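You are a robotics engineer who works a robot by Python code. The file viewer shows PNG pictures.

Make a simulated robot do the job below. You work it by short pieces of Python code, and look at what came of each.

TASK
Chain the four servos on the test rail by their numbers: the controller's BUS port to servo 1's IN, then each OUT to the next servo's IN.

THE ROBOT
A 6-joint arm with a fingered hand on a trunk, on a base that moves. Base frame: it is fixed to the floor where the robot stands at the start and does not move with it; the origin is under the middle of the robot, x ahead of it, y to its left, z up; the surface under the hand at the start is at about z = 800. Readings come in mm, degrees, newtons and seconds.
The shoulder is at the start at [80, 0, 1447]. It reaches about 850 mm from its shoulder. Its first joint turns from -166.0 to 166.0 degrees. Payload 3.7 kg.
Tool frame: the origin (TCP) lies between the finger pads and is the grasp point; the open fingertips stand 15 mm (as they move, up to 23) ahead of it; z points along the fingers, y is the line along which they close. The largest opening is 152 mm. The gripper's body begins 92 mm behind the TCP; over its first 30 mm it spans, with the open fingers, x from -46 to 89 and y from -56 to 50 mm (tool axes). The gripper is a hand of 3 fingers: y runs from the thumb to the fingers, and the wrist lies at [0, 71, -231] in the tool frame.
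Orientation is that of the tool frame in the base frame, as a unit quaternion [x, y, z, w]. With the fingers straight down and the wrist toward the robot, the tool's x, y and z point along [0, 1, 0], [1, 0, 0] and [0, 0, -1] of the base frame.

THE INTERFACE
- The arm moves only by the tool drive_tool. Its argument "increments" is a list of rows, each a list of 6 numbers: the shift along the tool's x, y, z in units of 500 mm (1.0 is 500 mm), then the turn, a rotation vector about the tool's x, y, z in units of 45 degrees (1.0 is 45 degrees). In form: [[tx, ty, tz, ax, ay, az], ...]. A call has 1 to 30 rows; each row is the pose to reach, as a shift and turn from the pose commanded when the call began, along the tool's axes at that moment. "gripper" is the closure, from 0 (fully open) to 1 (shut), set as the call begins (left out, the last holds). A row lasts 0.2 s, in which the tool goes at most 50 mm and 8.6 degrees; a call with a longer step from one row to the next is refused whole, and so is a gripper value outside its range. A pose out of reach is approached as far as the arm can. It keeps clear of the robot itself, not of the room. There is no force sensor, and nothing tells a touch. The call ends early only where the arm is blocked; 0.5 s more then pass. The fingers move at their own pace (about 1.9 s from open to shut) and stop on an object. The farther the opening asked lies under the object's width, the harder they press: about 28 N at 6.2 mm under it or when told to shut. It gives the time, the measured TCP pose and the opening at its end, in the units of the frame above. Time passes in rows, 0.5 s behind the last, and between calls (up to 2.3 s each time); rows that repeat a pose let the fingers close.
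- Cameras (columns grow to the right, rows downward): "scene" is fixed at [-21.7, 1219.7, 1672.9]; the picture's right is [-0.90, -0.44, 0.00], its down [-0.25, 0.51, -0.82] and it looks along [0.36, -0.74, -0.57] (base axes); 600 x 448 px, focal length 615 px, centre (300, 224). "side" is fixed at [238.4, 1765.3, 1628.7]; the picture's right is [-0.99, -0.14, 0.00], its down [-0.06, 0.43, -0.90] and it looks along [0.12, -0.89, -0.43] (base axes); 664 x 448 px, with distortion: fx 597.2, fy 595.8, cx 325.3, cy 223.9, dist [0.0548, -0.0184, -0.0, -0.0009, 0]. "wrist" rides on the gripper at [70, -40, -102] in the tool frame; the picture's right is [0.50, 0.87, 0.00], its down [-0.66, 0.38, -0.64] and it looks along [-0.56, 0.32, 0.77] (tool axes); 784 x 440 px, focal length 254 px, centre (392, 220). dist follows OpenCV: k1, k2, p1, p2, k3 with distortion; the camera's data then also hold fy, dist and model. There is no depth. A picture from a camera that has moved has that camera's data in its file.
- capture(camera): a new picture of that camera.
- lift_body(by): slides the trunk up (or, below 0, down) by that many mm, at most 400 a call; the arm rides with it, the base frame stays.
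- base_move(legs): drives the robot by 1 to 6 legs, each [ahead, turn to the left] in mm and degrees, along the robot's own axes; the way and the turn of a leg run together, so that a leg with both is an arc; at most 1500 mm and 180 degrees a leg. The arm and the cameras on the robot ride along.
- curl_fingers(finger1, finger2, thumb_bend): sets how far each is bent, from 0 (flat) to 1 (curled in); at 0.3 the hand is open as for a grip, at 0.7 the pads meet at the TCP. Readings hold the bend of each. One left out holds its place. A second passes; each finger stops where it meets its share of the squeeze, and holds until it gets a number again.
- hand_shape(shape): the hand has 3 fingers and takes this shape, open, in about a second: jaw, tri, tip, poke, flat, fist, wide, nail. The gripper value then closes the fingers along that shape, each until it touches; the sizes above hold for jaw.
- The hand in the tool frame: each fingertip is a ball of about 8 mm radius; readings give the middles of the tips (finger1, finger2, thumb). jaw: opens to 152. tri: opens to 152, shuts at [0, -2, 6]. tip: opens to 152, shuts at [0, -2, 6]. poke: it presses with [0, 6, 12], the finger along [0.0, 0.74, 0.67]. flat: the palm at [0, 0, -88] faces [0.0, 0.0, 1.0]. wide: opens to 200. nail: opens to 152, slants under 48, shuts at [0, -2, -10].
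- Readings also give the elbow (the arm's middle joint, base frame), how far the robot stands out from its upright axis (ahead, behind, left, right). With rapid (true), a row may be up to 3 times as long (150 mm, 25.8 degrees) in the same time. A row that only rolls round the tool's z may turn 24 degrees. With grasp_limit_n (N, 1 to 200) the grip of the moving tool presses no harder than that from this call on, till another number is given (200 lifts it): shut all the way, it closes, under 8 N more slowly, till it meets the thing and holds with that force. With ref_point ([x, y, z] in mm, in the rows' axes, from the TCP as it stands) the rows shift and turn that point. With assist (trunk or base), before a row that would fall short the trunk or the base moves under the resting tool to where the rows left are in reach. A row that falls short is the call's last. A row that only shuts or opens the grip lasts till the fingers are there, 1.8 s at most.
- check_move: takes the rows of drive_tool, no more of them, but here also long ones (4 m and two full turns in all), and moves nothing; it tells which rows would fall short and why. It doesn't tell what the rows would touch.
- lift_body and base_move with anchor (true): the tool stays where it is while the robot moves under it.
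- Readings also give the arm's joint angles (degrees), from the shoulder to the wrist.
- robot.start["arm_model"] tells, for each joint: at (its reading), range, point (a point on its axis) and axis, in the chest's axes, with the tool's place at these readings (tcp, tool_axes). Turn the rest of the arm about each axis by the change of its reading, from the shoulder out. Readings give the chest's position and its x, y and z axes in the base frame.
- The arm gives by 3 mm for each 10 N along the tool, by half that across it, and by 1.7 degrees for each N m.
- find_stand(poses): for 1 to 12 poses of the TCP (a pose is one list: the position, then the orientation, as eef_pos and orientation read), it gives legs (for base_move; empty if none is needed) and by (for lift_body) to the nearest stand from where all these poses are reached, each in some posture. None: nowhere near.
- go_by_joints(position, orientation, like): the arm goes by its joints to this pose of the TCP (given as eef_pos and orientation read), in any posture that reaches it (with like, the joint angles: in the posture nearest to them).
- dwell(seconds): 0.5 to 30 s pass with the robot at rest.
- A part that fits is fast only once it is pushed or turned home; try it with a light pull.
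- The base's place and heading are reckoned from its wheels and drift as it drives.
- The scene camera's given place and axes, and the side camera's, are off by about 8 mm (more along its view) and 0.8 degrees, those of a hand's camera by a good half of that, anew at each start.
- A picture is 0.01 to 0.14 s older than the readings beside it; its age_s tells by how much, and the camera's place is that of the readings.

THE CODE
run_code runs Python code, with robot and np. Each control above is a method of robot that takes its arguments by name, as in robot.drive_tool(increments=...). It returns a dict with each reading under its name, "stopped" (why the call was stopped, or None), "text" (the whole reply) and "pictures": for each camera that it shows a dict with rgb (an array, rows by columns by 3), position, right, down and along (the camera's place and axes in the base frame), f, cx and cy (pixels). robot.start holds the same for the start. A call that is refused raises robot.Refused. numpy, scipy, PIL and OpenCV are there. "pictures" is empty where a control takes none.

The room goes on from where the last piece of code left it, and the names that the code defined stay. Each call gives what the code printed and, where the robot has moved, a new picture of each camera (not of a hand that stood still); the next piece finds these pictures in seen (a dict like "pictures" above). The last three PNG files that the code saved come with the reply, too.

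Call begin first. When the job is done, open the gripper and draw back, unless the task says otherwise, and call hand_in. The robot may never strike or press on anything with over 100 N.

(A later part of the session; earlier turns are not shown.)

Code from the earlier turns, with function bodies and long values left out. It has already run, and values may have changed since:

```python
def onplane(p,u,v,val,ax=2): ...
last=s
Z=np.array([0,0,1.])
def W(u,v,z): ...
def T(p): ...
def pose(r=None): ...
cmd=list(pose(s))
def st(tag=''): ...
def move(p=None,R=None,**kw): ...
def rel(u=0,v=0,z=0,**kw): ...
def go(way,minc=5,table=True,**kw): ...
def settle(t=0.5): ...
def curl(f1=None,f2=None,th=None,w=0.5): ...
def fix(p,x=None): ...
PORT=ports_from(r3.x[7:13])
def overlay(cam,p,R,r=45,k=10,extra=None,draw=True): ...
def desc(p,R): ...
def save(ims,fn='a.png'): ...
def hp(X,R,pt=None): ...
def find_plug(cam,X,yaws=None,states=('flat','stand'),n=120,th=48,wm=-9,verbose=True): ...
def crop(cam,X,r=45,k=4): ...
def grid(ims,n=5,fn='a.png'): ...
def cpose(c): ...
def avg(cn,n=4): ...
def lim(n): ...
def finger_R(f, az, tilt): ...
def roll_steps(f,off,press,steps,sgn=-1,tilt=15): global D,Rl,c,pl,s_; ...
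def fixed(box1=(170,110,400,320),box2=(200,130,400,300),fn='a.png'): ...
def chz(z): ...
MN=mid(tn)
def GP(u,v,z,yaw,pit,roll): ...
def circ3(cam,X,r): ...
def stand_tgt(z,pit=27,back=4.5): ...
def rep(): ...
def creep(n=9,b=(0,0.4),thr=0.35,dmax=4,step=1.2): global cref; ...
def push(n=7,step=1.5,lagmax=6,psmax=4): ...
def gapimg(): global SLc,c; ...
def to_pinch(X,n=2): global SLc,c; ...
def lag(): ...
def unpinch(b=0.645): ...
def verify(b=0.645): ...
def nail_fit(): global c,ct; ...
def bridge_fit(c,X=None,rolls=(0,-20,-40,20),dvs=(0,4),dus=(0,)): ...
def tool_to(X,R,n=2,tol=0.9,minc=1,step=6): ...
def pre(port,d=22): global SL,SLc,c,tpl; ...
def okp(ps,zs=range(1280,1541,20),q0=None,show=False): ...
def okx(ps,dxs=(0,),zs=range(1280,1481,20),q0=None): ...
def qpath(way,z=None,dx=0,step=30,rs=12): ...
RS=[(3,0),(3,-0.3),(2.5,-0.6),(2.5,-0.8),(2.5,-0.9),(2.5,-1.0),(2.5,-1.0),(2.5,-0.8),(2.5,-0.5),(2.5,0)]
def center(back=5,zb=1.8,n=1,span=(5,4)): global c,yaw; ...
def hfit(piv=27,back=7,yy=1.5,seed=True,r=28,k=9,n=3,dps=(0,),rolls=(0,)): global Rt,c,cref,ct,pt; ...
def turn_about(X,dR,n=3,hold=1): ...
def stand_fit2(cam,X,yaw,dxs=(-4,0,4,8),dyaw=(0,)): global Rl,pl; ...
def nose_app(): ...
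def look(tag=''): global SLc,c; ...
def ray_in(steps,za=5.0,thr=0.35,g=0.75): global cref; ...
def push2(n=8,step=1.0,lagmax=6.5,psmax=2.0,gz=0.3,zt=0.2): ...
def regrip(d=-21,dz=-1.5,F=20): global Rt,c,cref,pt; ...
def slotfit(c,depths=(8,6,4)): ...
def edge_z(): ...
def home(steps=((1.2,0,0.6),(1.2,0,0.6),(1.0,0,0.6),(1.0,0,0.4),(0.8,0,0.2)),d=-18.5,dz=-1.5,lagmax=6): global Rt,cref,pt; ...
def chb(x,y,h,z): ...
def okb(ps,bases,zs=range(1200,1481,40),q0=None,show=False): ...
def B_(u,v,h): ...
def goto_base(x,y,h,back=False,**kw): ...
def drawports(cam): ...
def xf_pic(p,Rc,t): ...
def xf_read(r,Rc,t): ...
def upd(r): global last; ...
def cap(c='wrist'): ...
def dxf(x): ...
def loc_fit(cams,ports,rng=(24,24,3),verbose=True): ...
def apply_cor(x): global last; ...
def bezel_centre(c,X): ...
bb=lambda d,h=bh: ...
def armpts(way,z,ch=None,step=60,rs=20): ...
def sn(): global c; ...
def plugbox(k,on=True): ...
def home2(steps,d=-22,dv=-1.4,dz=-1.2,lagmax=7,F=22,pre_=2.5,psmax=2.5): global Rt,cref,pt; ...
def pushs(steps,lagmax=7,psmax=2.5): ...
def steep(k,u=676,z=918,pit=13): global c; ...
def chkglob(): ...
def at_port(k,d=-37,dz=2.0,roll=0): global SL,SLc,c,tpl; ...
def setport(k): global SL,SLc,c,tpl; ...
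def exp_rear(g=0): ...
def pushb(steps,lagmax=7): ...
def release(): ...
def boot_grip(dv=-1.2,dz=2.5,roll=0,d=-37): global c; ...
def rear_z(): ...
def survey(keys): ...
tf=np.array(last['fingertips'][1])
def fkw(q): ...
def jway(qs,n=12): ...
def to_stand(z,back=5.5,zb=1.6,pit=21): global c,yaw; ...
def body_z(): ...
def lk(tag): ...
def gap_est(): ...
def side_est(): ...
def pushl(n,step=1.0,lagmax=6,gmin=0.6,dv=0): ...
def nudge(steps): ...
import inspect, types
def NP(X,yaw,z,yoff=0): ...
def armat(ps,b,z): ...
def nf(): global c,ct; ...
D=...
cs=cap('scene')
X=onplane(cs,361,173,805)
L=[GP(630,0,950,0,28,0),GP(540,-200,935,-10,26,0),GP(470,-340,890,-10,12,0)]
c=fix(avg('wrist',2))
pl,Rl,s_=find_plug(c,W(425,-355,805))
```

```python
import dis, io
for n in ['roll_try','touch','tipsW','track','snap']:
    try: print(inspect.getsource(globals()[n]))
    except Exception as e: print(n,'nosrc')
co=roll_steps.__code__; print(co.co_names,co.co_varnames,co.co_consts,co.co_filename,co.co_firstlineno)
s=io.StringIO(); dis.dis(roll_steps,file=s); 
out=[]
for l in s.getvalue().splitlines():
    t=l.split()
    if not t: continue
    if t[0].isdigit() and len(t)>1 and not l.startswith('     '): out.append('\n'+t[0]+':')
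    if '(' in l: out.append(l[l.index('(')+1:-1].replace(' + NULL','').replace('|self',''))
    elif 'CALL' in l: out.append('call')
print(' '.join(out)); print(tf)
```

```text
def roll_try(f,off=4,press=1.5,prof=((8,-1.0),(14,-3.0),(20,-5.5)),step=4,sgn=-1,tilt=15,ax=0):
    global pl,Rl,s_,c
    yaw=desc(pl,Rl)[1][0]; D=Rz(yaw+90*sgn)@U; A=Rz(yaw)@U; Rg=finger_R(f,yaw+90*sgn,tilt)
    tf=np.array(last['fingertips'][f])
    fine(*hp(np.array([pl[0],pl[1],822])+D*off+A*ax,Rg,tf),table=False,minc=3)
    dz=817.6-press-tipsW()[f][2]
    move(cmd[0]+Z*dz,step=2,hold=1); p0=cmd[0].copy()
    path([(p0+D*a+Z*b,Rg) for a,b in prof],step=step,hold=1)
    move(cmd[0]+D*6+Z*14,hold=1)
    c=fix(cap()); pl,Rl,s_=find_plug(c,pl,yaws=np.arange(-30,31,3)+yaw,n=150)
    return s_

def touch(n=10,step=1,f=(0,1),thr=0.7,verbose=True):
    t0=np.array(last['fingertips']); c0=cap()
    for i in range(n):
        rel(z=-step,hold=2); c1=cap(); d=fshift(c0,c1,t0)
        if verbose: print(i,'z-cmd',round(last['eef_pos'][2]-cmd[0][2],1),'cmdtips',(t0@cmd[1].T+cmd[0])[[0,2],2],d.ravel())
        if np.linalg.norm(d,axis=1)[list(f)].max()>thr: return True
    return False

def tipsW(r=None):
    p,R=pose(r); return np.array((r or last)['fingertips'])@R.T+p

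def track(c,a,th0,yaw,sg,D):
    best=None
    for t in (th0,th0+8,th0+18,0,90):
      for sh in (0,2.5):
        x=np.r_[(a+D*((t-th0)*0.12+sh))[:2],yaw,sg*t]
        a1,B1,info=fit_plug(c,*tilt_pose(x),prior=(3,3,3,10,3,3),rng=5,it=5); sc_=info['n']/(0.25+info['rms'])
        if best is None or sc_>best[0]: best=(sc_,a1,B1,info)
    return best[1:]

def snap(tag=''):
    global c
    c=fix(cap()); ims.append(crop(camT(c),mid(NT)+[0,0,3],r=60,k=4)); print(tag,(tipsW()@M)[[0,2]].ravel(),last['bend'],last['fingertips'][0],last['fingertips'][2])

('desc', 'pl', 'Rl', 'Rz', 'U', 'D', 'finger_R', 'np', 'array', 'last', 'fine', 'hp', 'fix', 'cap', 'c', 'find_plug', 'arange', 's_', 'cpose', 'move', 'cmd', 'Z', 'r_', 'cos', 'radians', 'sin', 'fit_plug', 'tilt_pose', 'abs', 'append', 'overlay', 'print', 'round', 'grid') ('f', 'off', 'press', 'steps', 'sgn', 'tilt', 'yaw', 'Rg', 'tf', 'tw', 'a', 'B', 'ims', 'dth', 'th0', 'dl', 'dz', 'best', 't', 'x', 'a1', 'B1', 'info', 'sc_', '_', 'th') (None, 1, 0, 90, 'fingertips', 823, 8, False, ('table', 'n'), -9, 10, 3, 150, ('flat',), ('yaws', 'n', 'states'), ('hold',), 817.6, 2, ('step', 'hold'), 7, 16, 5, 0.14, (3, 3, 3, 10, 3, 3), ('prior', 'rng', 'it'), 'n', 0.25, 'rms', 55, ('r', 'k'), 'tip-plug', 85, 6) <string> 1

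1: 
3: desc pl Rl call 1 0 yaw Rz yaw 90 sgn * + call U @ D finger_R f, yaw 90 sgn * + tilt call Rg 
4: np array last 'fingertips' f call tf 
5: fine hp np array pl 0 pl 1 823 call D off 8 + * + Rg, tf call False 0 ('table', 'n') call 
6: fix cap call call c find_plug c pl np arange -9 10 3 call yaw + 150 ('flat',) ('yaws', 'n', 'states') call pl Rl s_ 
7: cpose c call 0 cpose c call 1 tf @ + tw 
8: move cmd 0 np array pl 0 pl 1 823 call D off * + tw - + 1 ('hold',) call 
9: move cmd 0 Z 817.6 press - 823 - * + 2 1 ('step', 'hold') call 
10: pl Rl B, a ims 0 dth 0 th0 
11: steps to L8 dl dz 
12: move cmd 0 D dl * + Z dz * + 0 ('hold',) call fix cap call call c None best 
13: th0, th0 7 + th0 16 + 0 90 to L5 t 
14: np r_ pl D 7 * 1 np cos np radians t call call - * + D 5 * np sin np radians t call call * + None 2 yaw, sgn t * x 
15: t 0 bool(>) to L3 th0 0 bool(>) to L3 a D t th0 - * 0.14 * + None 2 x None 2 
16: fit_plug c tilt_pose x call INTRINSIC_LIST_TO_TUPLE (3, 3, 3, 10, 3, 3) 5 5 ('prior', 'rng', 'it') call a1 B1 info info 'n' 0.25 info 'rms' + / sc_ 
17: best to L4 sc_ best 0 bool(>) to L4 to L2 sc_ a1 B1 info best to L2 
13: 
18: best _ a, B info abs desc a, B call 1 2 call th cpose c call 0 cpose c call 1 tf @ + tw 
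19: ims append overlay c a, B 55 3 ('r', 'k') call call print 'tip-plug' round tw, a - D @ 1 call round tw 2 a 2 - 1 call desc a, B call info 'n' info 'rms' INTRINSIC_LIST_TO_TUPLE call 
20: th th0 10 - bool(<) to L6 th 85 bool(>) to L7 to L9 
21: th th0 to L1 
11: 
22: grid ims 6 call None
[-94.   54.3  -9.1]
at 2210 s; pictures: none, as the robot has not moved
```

```python
go([GP(470,-340,915,-10,12,0)],step=15)
lim(200); upd(robot.hand_shape(shape='wide')); settle(); tf=np.array(last['fingertips'][1]); print(last['fingertips'])
def FP(X,az,tilt=15): return hp(X,finger_R(1,az,tilt),tf)
A=Rl[:,0]; Lf=Rl[:,1]; X0=pl+19*A+15.5*Lf; print(T(X0))
for az in (30,0,-20,-50):
    ps=[FP(W(*T(X0)[:2],850),az),FP(W(*T(X0)[:2],809),az),FP(W(440,-385,809),az)]
    print(az); okp(ps,zs=range(1340,1481,20)); qpath(ps,step=200,rs=90)
```

```text
[[95.2, 55.0, -8.4], [-94.2, 54.4, -8.9], [0.0, -109.2, -11.2]]
[ 439.79 -321.03  803.8 ]
30
[(1340, 'ok16'), (1360, 'ok15'), (1380, 'ok15'), (1400, 'ok15'), (1420, 'ok15'), (1440, 'ok15'), (1460, 'ok15'), (1480, 'ok16')]
[ 347. -375.  870.] [   1.    0.    0.   94.  -43.  -69. -133.] 0.0
[ 347. -375.  829.] [   1.    1.    0.   84.  -46.  -63. -126.] 0.0
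[ 347. -439.  829.] [   8.   10.    0.   73.  -44.  -56. -131.] 0.0
0
[(1340, 'ok6'), (1360, 'ok9'), (1380, 'ok12'), (1400, 'ok14'), (1420, 'ok17'), (1440, 'ok17'), (1460, 'ok17'), (1480, 'ok18')]
[ 332. -321.  870.] [  -5.    2.    0.   92.  -49.  -95. -108.] 0.0
[ 332. -321.  829.] [  -5.    3.    0.   82.  -49.  -89. -101.] 0.0
[ 333. -385.  829.] [   3.   11.    0.   71.  -49.  -81. -105.] 0.0
-20
[(1340, 37), (1360, 27), (1380, 18), (1400, 8), (1420, 'ok1'), (1440, 'ok4'), (1460, 'ok7'), (1480, 'ok10')]
[ 339. -284.  870.] [  -8.    5.    0.   89.  -47. -111.  -92.] 0.0
[ 339. -284.  829.] [  -8.    6.    0.   78.  -45. -105.  -85.] 0.0
[ 339. -348.  829.] [  0.  14.   0.  67. -46. -97. -89.] 0.0
-50
[(1340, 116), (1360, 105), (1380, 95), (1400, 83), (1420, 71), (1440, 58), (1460, 43), (1480, 27)]
[ 371. -239.  870.] [  -5.    6.    0.   81.  -31. -115.  -66.] 58.2
[ 371. -239.  829.] [  -7.   13.    0.   64.  -28. -115.  -58.] 26.8
[ 371. -303.  829.] [  -1.   20.    0.   58.  -33. -115.  -62.] 0.0
at 2212 s; pictures: scene, wrist, side
```

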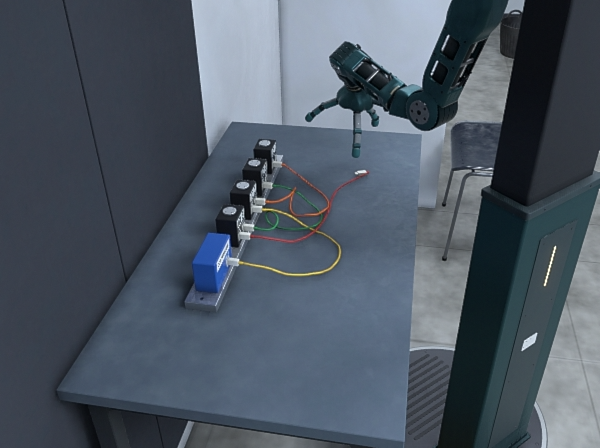

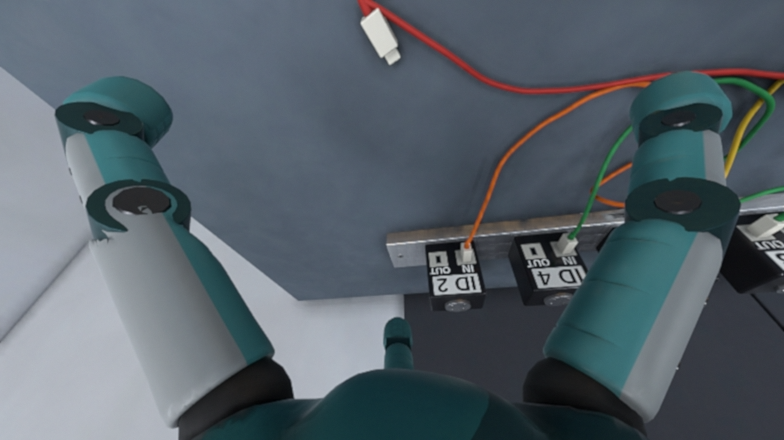

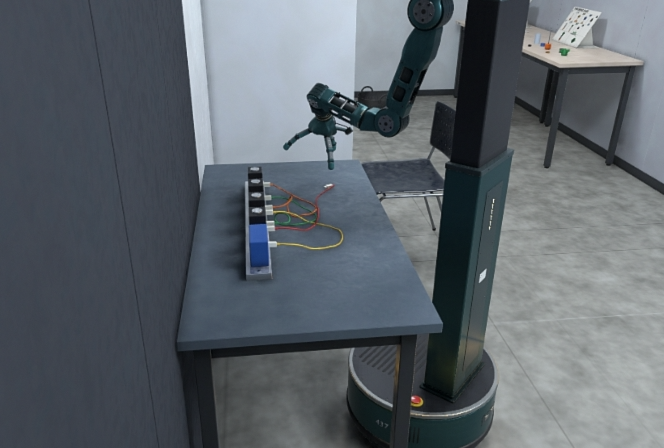

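```python
az=15
go([FP(W(*T(X0)[:2],865),az),FP(W(*T(X0)[:2],826),az)],step=15); settle(); st()
c=fix(avg('wrist',2)); pl,Rl,s_=find_plug(c,pl,yaws=np.arange(6,40,3),n=150,states=('flat',))
def tipw2(): ph,Rh=cpose(c); return ph+Rh@np.array(last['fingertips'][1])
print(((tipw2()-pl)@Rl).round(1),T(tipw2()))
X0=pl+19*Rl[:,0]+15*Rl[:,1]
save([overlay(c,pl,Rl,r=70,k=6,extra=[circ3(c,W(*T(X0)[:2],809),8)])])
```

```text
t 2216.0 T [ 336.54 -346.98  844.2 ] err [ 0.46  1.85 -1.36] rerr [-0.24  0.04  0.05] open 198.3 q [  -2.6    0.8    0.    87.8  -48.3  -78.2 -115.7] chest [126.56, 27.66, 1439.8]
flat [('flat', 0.91)] [ 426.18 -342.08  803.8 ] [21.85  0.    0.  ] 28 0.3
[20.9 14.8 19.8] [ 440.04 -320.59  823.55]
at 2216 s; pictures: scene, wrist, side, a.png
```

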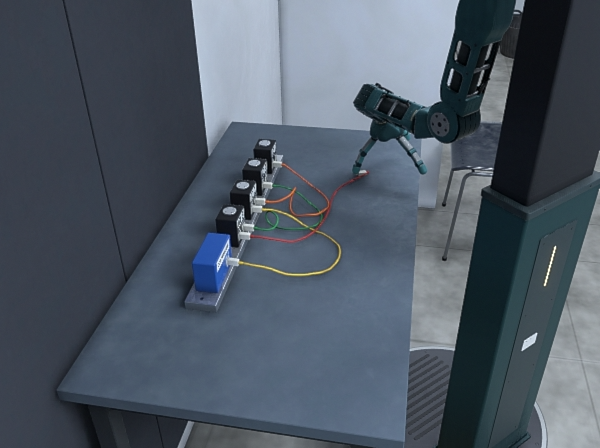

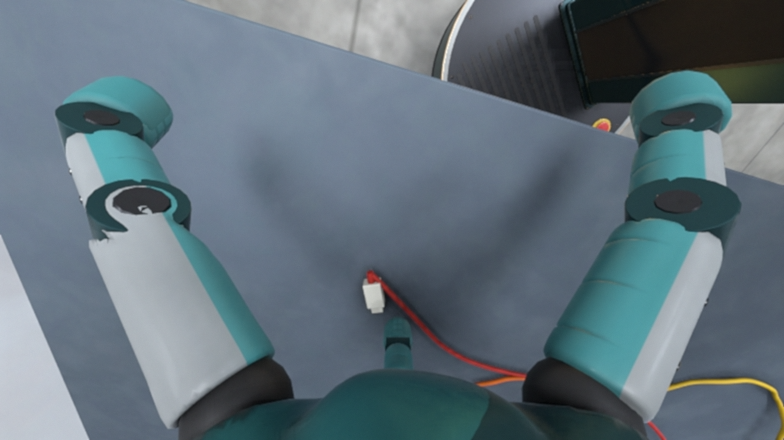

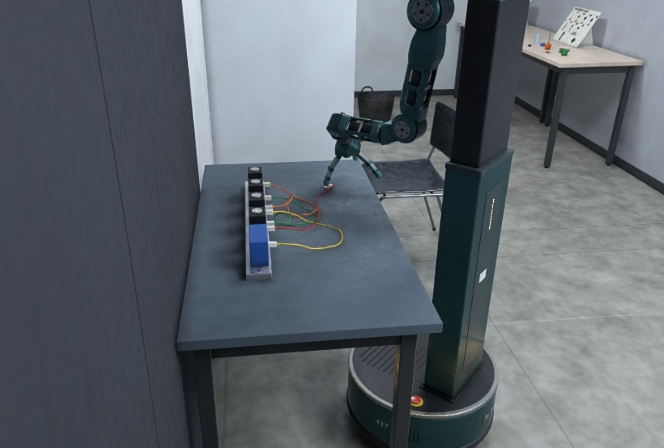

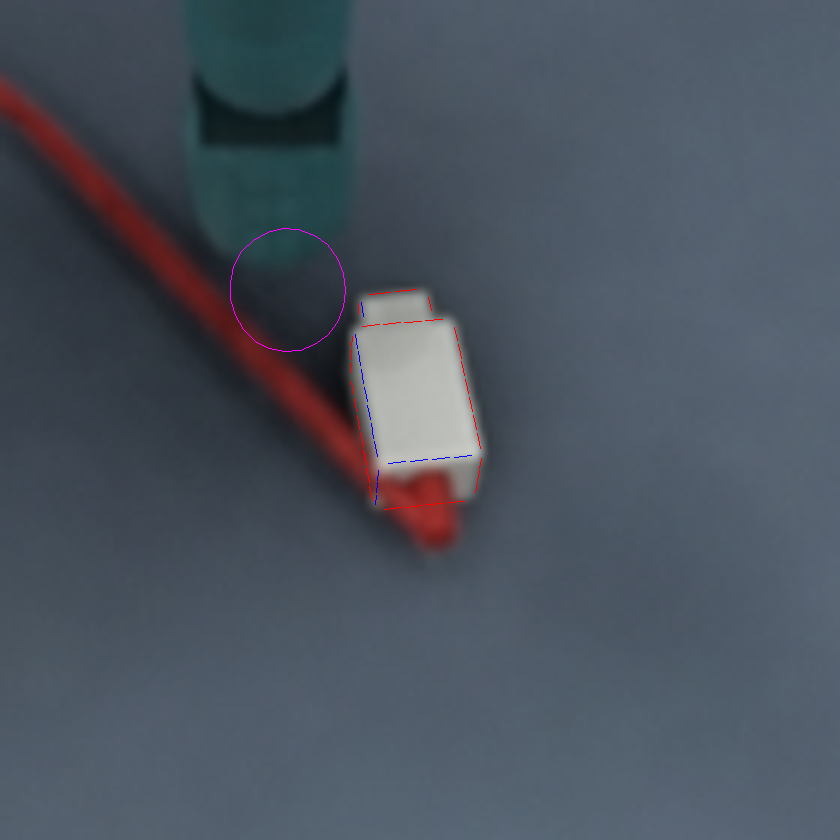

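```python
d=W(*T(X0)[:2],810.3)-tipw2(); move(cmd[0]+np.r_[d[:2],0],hold=1); move(cmd[0]+Z*d[2],step=4,hold=2)
ims=[]
def pf():
    global c,pl,Rl,s_
    c=fix(cap()); y=desc(pl,Rl)[1][0]; pl,Rl,s_=find_plug(c,pl,yaws=np.arange(-27,10,3)+y,n=150,states=('flat',)); t=(tipw2()-pl)@Rl
    print('   tip',t.round(1),'z',tipw2()[2].round(1)); ims.append(overlay(c,pl,Rl,r=60,k=3)); return t
t=pf()
for i in range(4):
    dx=np.clip(17.5-t[0],-4,4); move(cmd[0]+Rl[:,0]*dx-Rl[:,1]*6+Z*np.clip(810-tipw2()[2],-1,1)*0.5,step=4,hold=1); t=pf()
grid(ims,n=5)
```

```text
flat [('flat', 0.89)] [ 427.83 -343.2   803.8 ] [22.19  0.    0.  ] 28 0.2
   tip [17.1 15.1  7.2] z 811.0
flat [('flat', 0.89)] [ 426.19 -344.08  803.8 ] [18.56  0.    0.  ] 31 0.29
   tip [19.2 11.1  5.4] z 809.2
flat [('flat', 0.87)] [ 425.54 -347.71  803.8 ] [10.11  0.    0.  ] 26 0.28
   tip [18.2 12.5  4.6] z 808.4
flat [('flat', 0.91)] [ 424.76 -352.87  803.8 ] [-2.31  0.    0.  ] 29 0.22
   tip [14.8 13.8  6.3] z 810.1
flat [('flat', 0.91)] [ 425.96 -358.01  803.8 ] [-12.16   0.     0.  ] 37 0.25
   tip [14.  13.8  6.4] z 810.2
at 2221 s; pictures: scene, wrist, side, a.png
```

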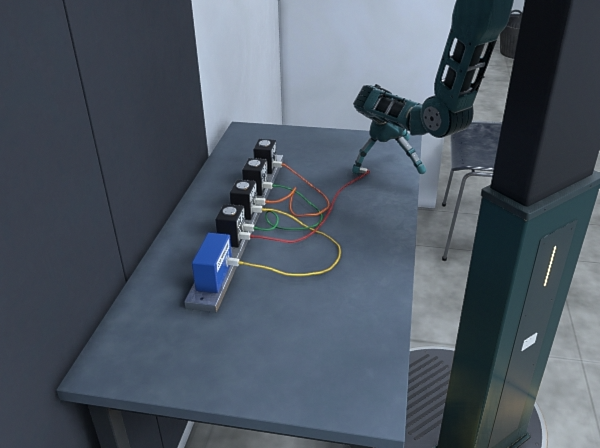

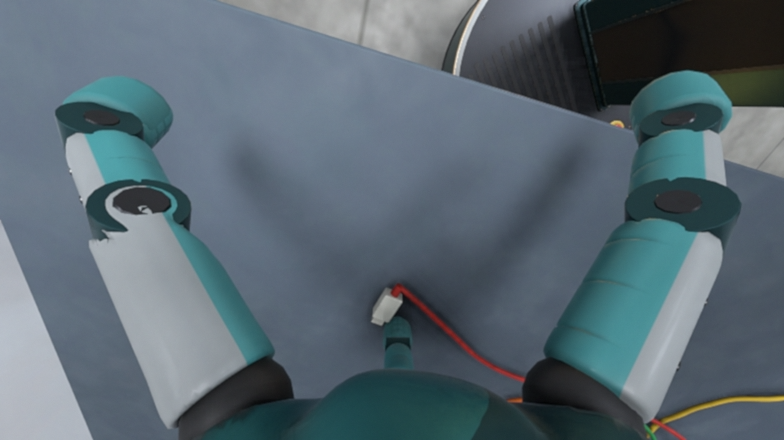

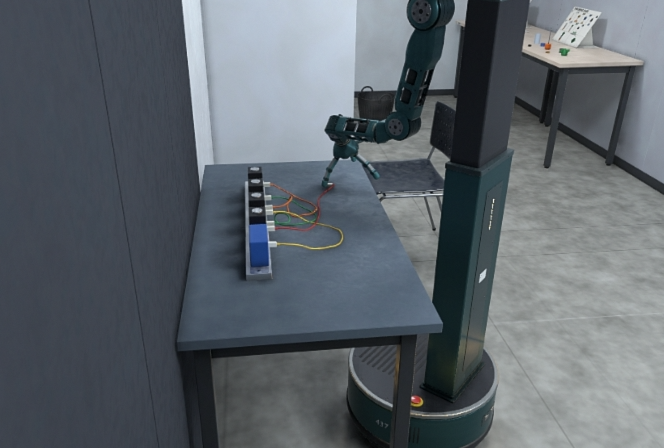

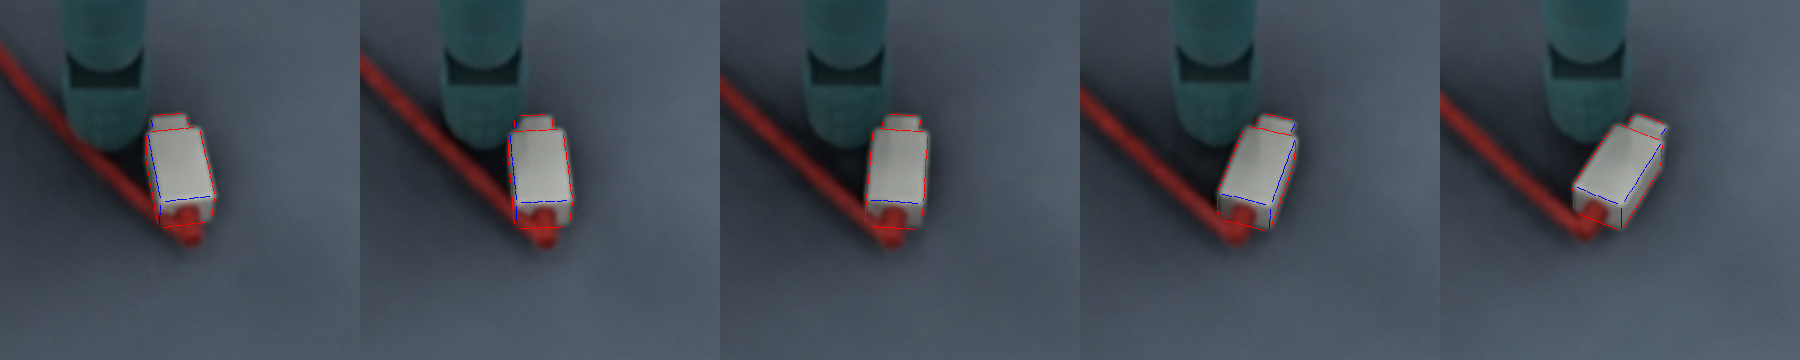

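```python
ims=[]
for i in range(5):
    dx=np.clip(15.5-t[0],-4,3); move(cmd[0]+Rl[:,0]*dx-Rl[:,1]*6+Z*np.clip(810-tipw2()[2],-1,1)*0.5,step=4,hold=1); t=pf()
    if desc(pl,Rl)[1][0]<-55: break
move(cmd[0]+Rl[:,1]*3,hold=0); move(cmd[0]+Z*22,step=8,hold=2); t=pf()
grid(ims,n=5)
```

```text
flat [('flat', 0.93)] [ 423.98 -361.56  803.8 ] [-23.14   0.     0.  ] 38 0.23
   tip [12.8 14.6  4.6] z 808.4
flat [('flat', 0.92)] [ 425.5  -366.14  803.8 ] [-34.38   0.     0.  ] 38 0.24
   tip [10.5 13.9  6.9] z 810.7
flat [('flat', 0.92)] [ 424.96 -367.42  803.8 ] [-43.25   0.     0.  ] 36 0.21
   tip [11.6 14.4  6.8] z 810.6
flat [('flat', 0.93)] [ 422.4  -372.13  803.8 ] [-54.79   0.     0.  ] 37 0.21
   tip [11.  15.1  6.1] z 809.9
flat [('flat', 0.92)] [ 419.65 -373.79  803.8 ] [-67.05   0.     0.  ] 35 0.2
   tip [ 9.5 15.7  5.7] z 809.5
flat [('flat', 0.91)] [ 418.73 -373.7   803.8 ] [-67.29   0.     0.  ] 41 0.17
   tip [10.2 18.8 28.7] z 832.5
at 2227 s; pictures: scene, wrist, side, a.png
```

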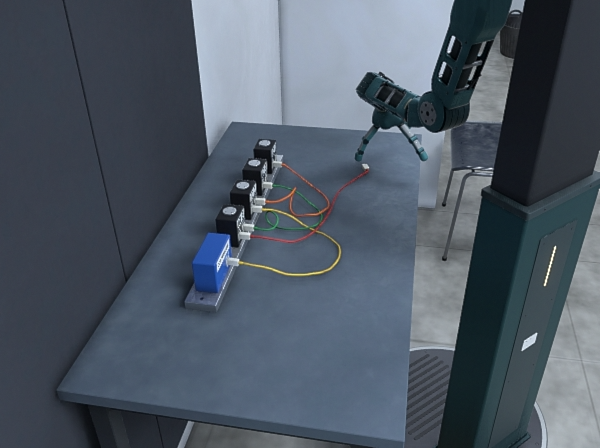

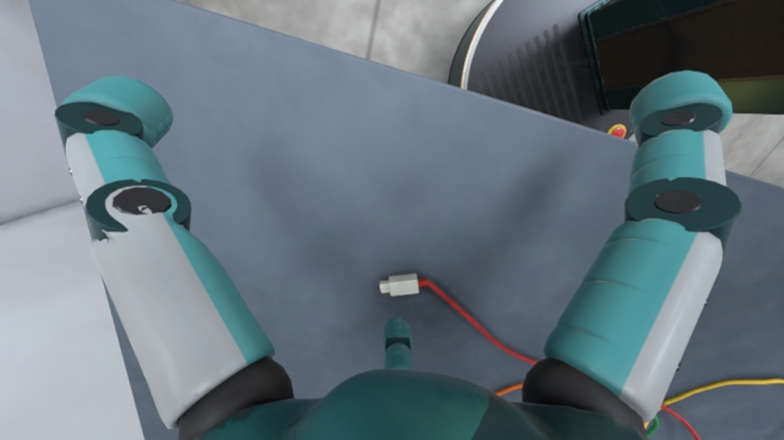

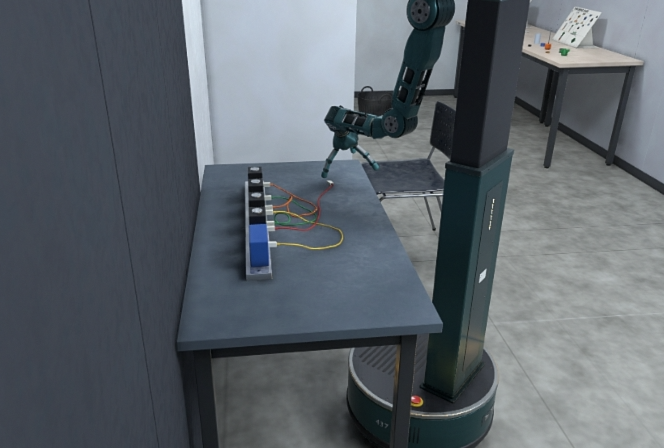

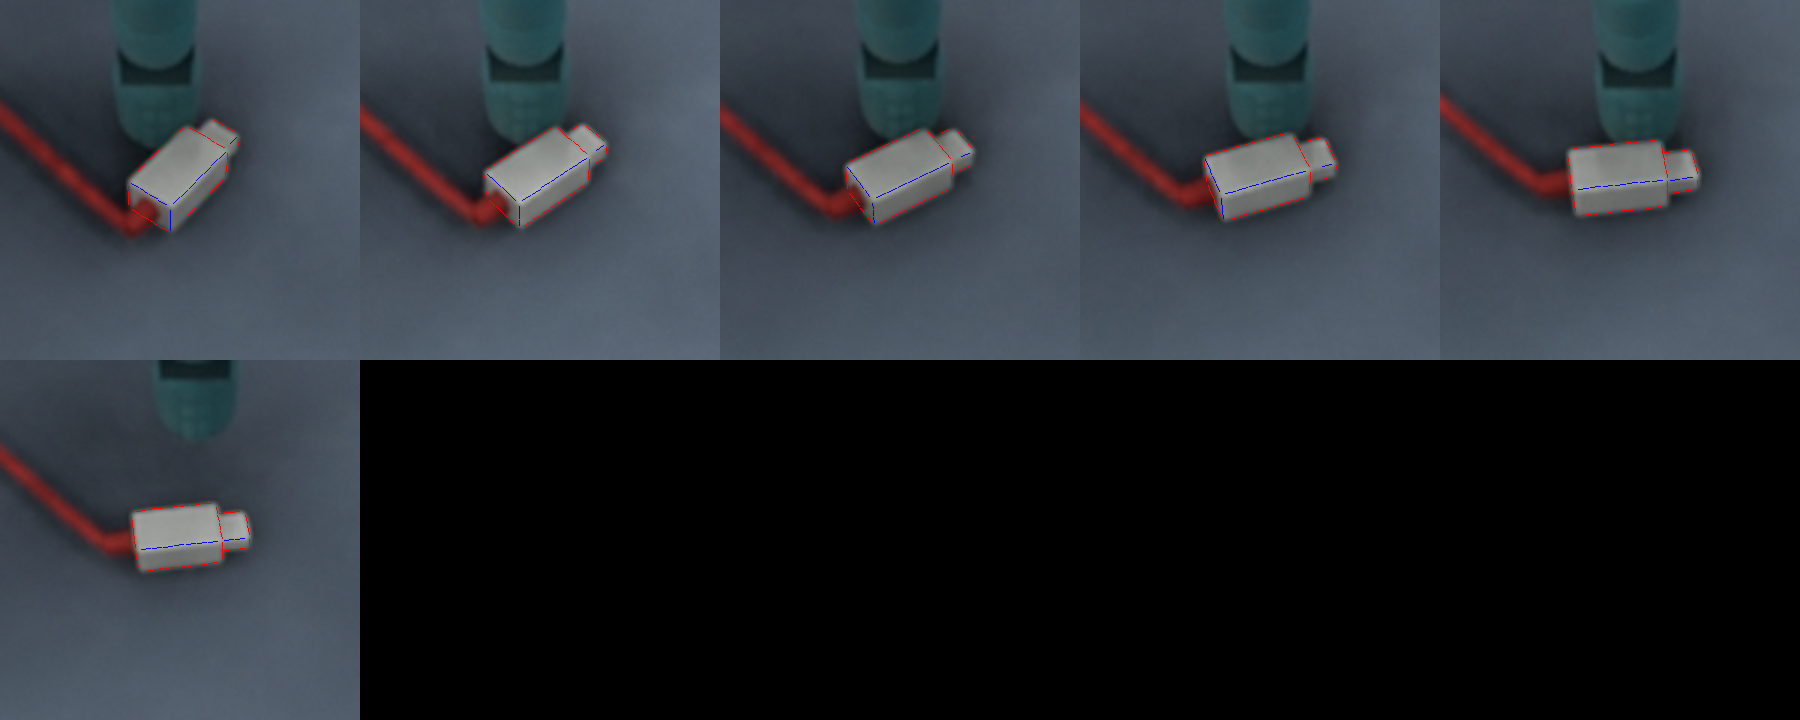

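```python
okp([GP(430,-365,860,-67,21,0),GP(430,-365,812,-67,21,0),GP(470,-350,835,-40,22,0),GP(535,-317,842,0,22,0),GP(645,-317,845,0,22,0)],zs=range(1340,1481,20))
qpath([GP(430,-365,900,-20,21,0),GP(430,-365,812,-67,21,0)],step=200,rs=90)
roll_steps(1,2.5,3.6,RS,1)
```

```text
[(1340, 37), (1360, 27), (1380, 17), (1400, 6), (1420, 'ok2'), (1440, 'ok6'), (1460, 'ok10'), (1480, 'ok5')]
[ 435. -367.  908.] [  1.   4.   0. 101. -31. -90. -84.] 0.0
[ 432. -369.  820.] [  -4.   13.    0.   69.  -29. -100.  -27.] 0.0
flat [('flat', 0.89)] [ 418.86 -374.6   803.8 ] [-67.03   0.     0.  ] 38 0.24
tip-plug 9.2 8.3 [ 418.42 -374.18  806.06] [-64.03   6.55   4.52] 26 0.27
tip-plug 10.6 6.7 [ 418.99 -373.43  810.25] [-66.92   0.01 -31.11] 38 0.2
tip-plug 12.4 4.9 [ 420.72 -374.09  809.56] [-64.27  -2.14 -46.06] 31 0.15
tip-plug 12.1 4.2 [ 423.15 -372.31  809.41] [-66.74   0.19 -53.14] 31 0.22
tip-plug 16.6 1.7 [ 420.81 -373.7   809.17] [-70.89   0.54 -80.3 ] 37 0.1
tip-plug 18.5 1.4 [ 420.06 -372.63  807.58] [-69.85   0.19 -84.21] 39 0.13
tip-plug 20.8 -0.1 [ 420.76 -374.38  807.48] [-69.95   0.17 -84.48] 36 0.1
tip-plug 23.2 -0.7 [ 420.84 -372.91  808.14] [-69.38  -0.69 -84.74] 34 0.09
tip-plug 25.4 -0.7 [ 420.94 -373.03  807.39] [-68.28  -1.7  -84.84] 38 0.08
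tip-plug 28.0 -0.6 [ 419.66 -374.37  808.57] [-70.17   0.14 -85.21] 39 0.15
at 2238 s; pictures: scene, wrist, side, a.png
```

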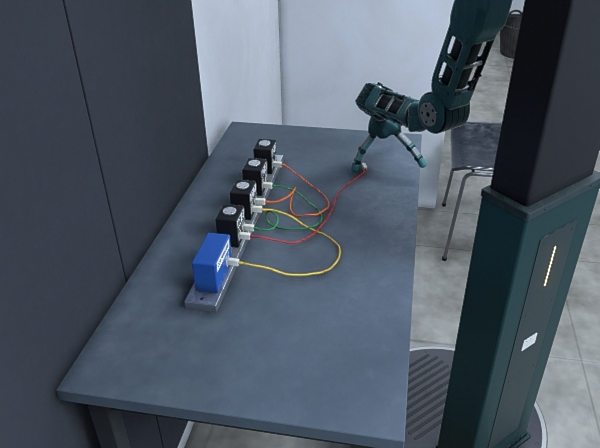

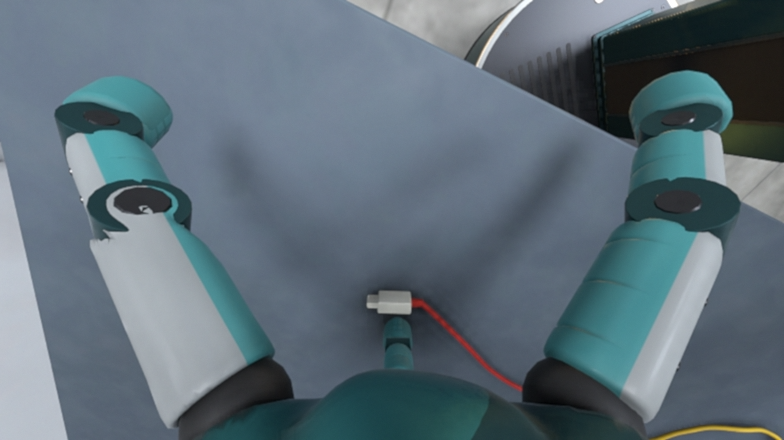

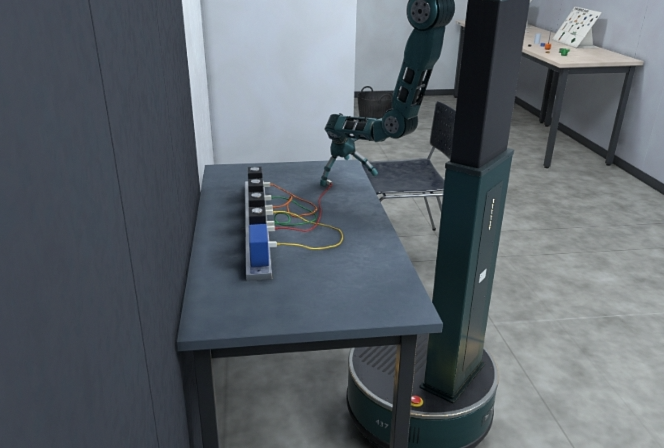

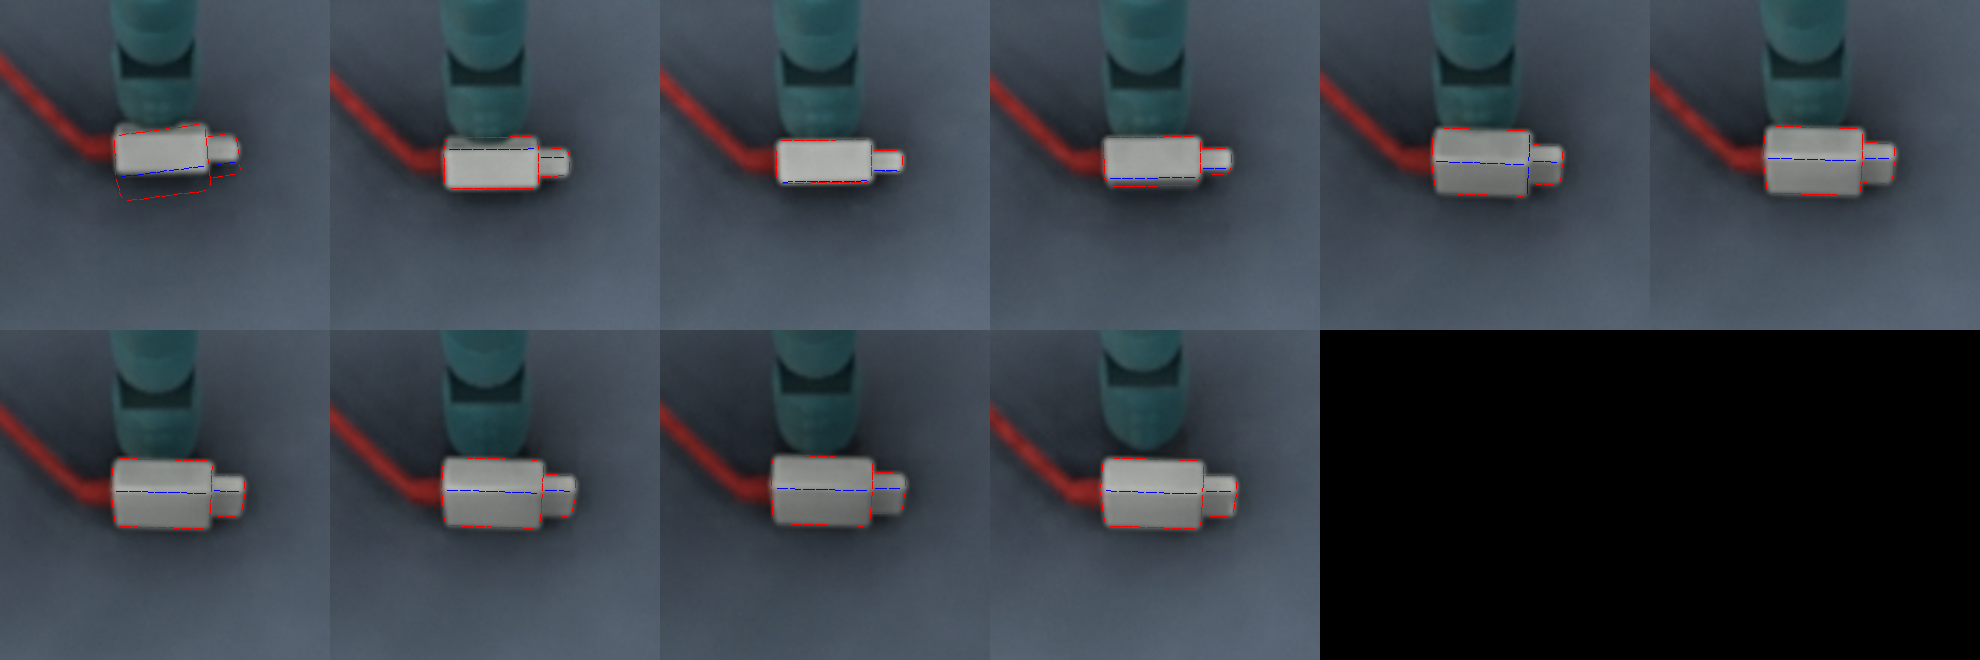

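```python
print(lag())
move(cmd[0]+D*3+Z*12,step=6,hold=0); move(cmd[0]+Z*55,step=15,hold=1)
c=fix(avg('wrist',2)); pl,Rl,s_=find_plug(c,W(421,-373,806),yaws=np.arange(-85,-54,3),states=('stand','flat'),n=150)
curl(0.6,0,0.6); curl(0.6,0,0.6)
yaw=desc(pl,Rl)[1][0]
go([GP(400,-360,905,-15,15,0),stand_tgt(870,21,5.5)],step=20); settle(); st()
c=fix(avg('wrist',2)); pl,Rl,s_=find_plug(c,pl,yaws=np.arange(-12,13,3)+yaw,states=('stand',))
save([overlay(c,pl,Rl,r=50,k=7)])
```

```text
[-0.9  0.9 -1.4]
flat [('flat', 0.92), ('stand', 0.91)] [ 424.15 -371.25  803.8 ] [-69.62   0.     0.  ] 33 0.52
bend [0.6, 0.06, 0.6] tips [[24.2, 13.7, 6.0], [-97.2, 56.9, -11.2], [0.7, -36.8, 9.9]]
bend [0.6, 0.0, 0.6] tips [[24.2, 13.7, 6.0], [-99.6, 57.7, -12.7], [-0.1, -28.0, 5.5]]
 t 2247.5 T [ 422.44 -370.65  875.1 ] err [-1.48 -0.01 -3.19] rerr [-0.14 -0.01  0.  ] open 33.1 q [  -3.7   11.4    0.    84.4  -30.8 -112.   -32.1] chest [124.97, 26.83, 1439.4]
stand [('stand', 0.85)] [ 423.6  -373.77  805.8 ] [-70.17   0.    90.  ] 31 0.16
at 2248 s; pictures: scene, wrist, side, a.png
```

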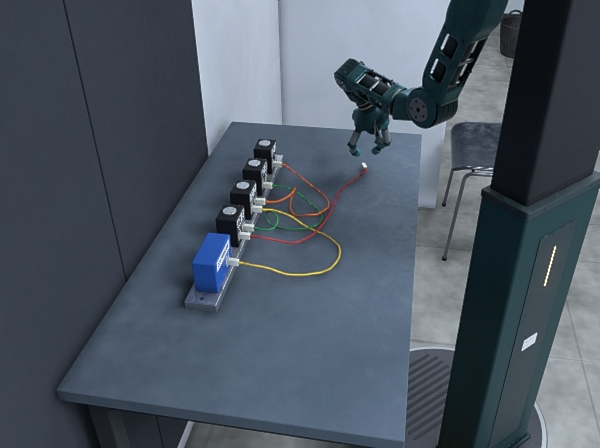

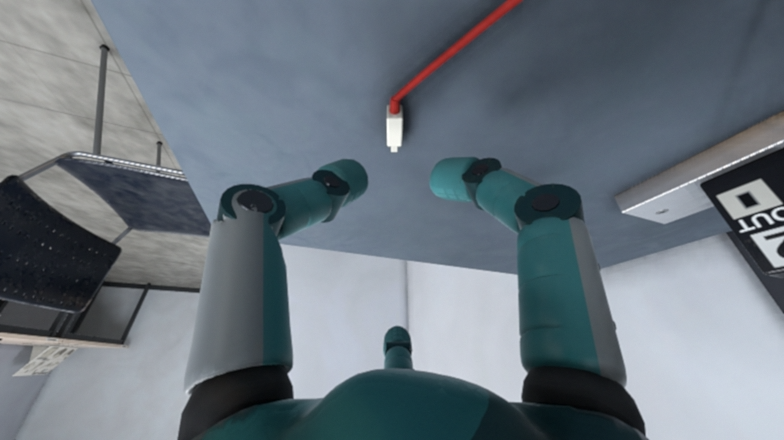

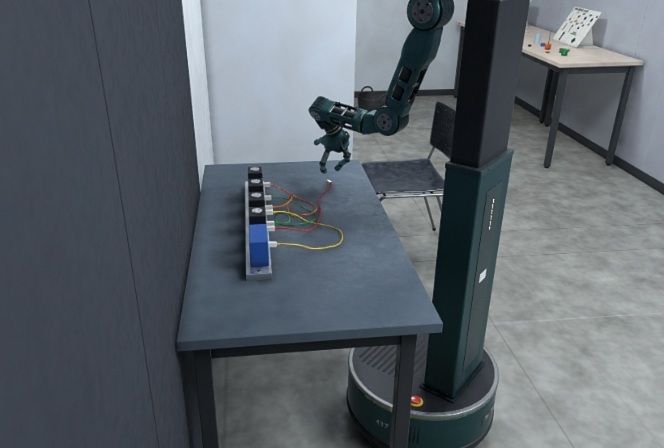

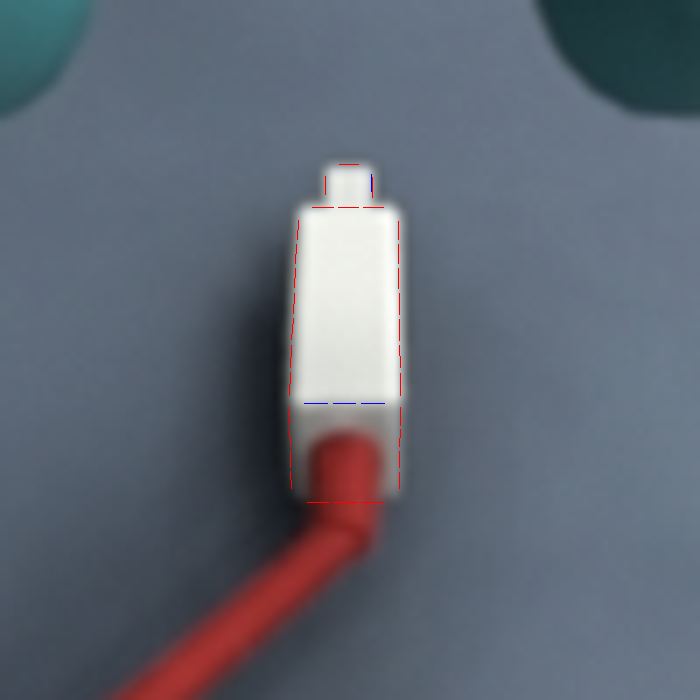

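```python
yaw=desc(pl,Rl)[1][0]
curl(0.652,None,0.652)
ims=[to_stand(840),to_stand(825)]; print(T(cpose(c)[0]+cpose(c)[1]@MN)); save(ims)
```

```text
bend [0.65, 0.0, 0.65] tips [[15.7, 8.7, 6.3], [-99.6, 57.7, -12.7], [-0.3, -17.8, 5.9]]
stand_fit2 [ 422.6 -374.4  805.8] -70.3 41 0.24
tips in plug [[-6.8, 31.3, -12.2], [-6.4, 32.0, 18.7]] final mid [-5.3 32.3  3.2]
[-2.  -0.8 -2.5]
stand_fit2 [ 423.5 -372.4  805.8] -70.1 28 0.19
tips in plug [[-6.2, 15.2, -13.1], [-5.8, 15.9, 17.9]] final mid [-4.7 16.2  2.3]
[-1.3 -0.1 -2.3]
[ 419.74 -368.78  821.98]
at 2253 s; pictures: scene, wrist, side, a.png
```

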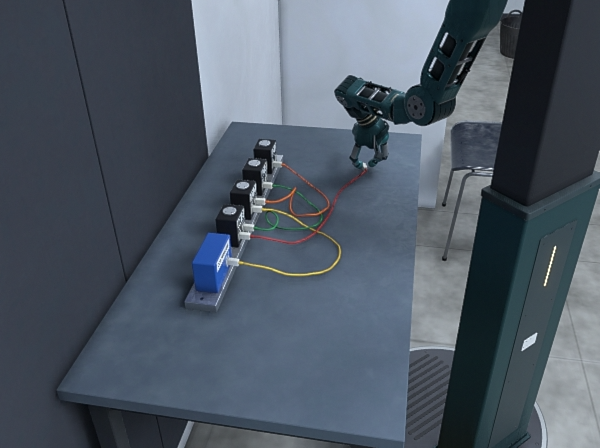

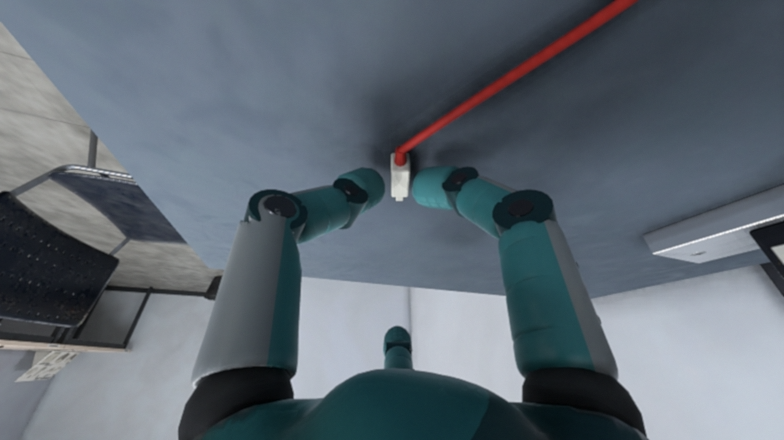

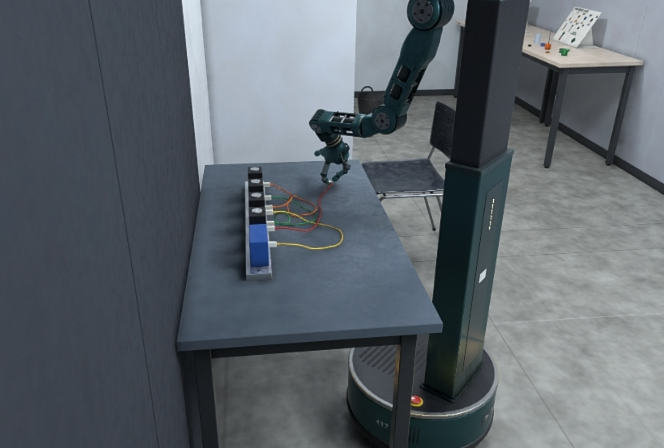

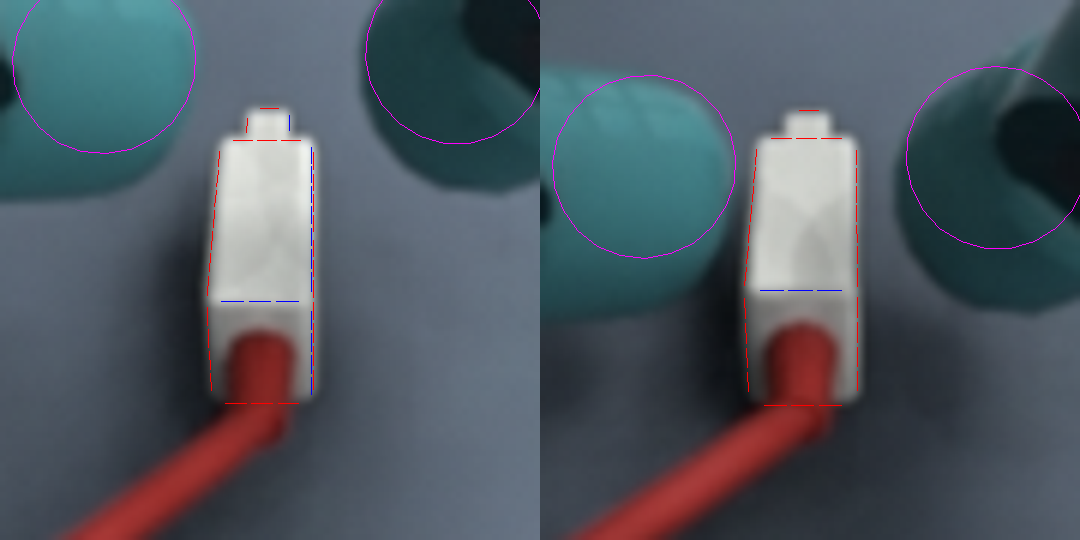

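```python
ims=[to_stand(815,back=5.2,zb=0.8)]; print(T(cpose(c)[0]+cpose(c)[1]@MN),T(pose()[0]+pose()[1]@MN)); save(ims)
```

```text
stand_fit2 [ 423.1 -374.7  805.8] -70.3 27 0.22
tips in plug [[-7.9, 5.8, -13.8], [-7.5, 6.5, 17.1]] final mid [-6.4  6.8  1.6]
[-1.1  0.6 -2.8]
[ 419.43 -369.17  812.58] [ 421.45 -367.09  812.22]
at 2254 s; pictures: scene, wrist, side, a.png
```

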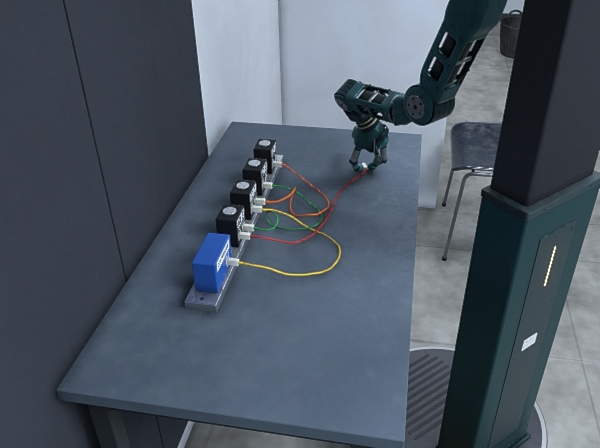

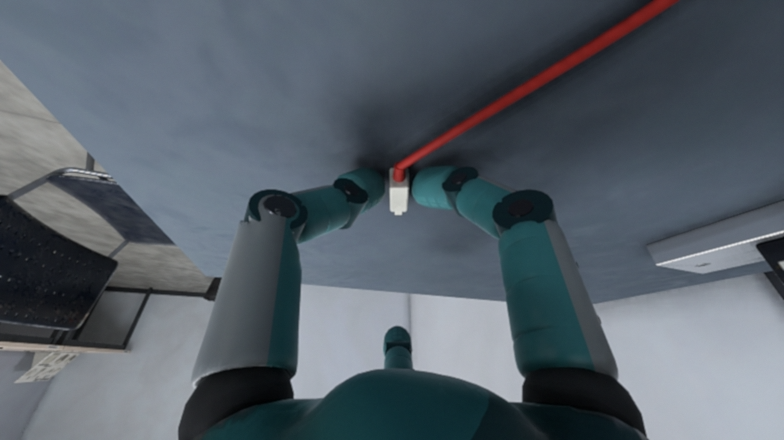

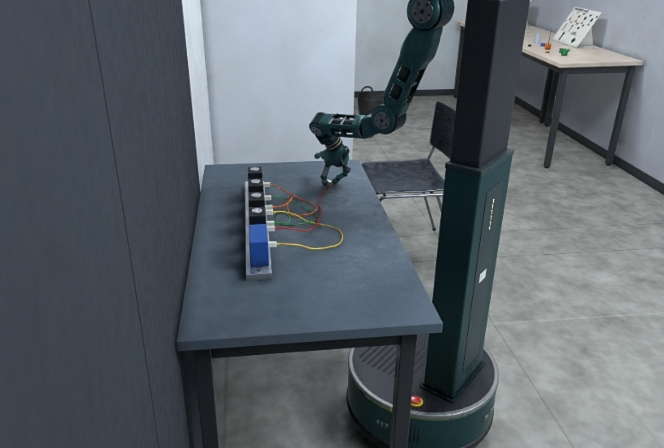

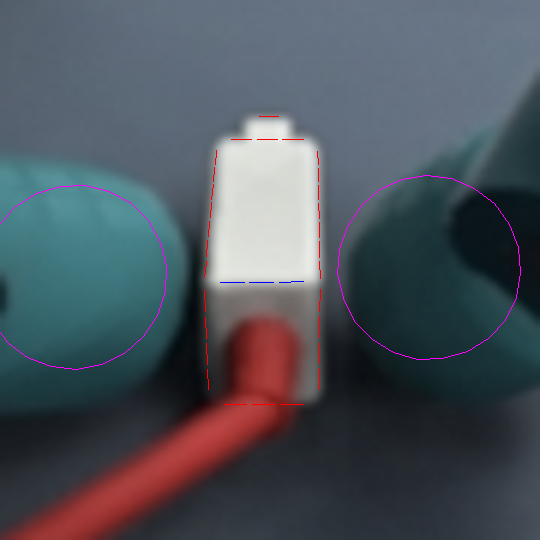

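```python
ims=[]
move(cmd[0]+Rl[:,0]*1.0-Z*1.7,hold=3); c=fix(avg('wrist',2)); yaw=stand_fit2(c,pl,yaw,dxs=(-2,0,2)); rep(); print(lag(),T(pose()[0]+pose()[1]@MN)); sn()
lim(7); curl(0.70,None,0.684); sn(); print(last['opening'])
rel(0,0,6,step=3,hold=2); sn(); settle(1); sn(); print(last['opening'])
grid(ims,n=4)
```

```text
stand_fit2 [ 423.5 -375.2  805.8] -69.8 28 0.24
tips in plug [[-6.8, 4.6, -14.6], [-6.6, 5.3, 16.4]] final mid [-5.4  5.6  0.8]
[-2.2 -1.5 -2.2] [ 420.67 -370.11  811.11]
bend [0.66, 0.0, 0.67] tips [[13.6, 7.1, 7.6], [-99.6, 57.7, -12.7], [0.4, -13.1, 5.8]]
9.2
8.8
at 2259 s; pictures: scene, wrist, side, a.png
```

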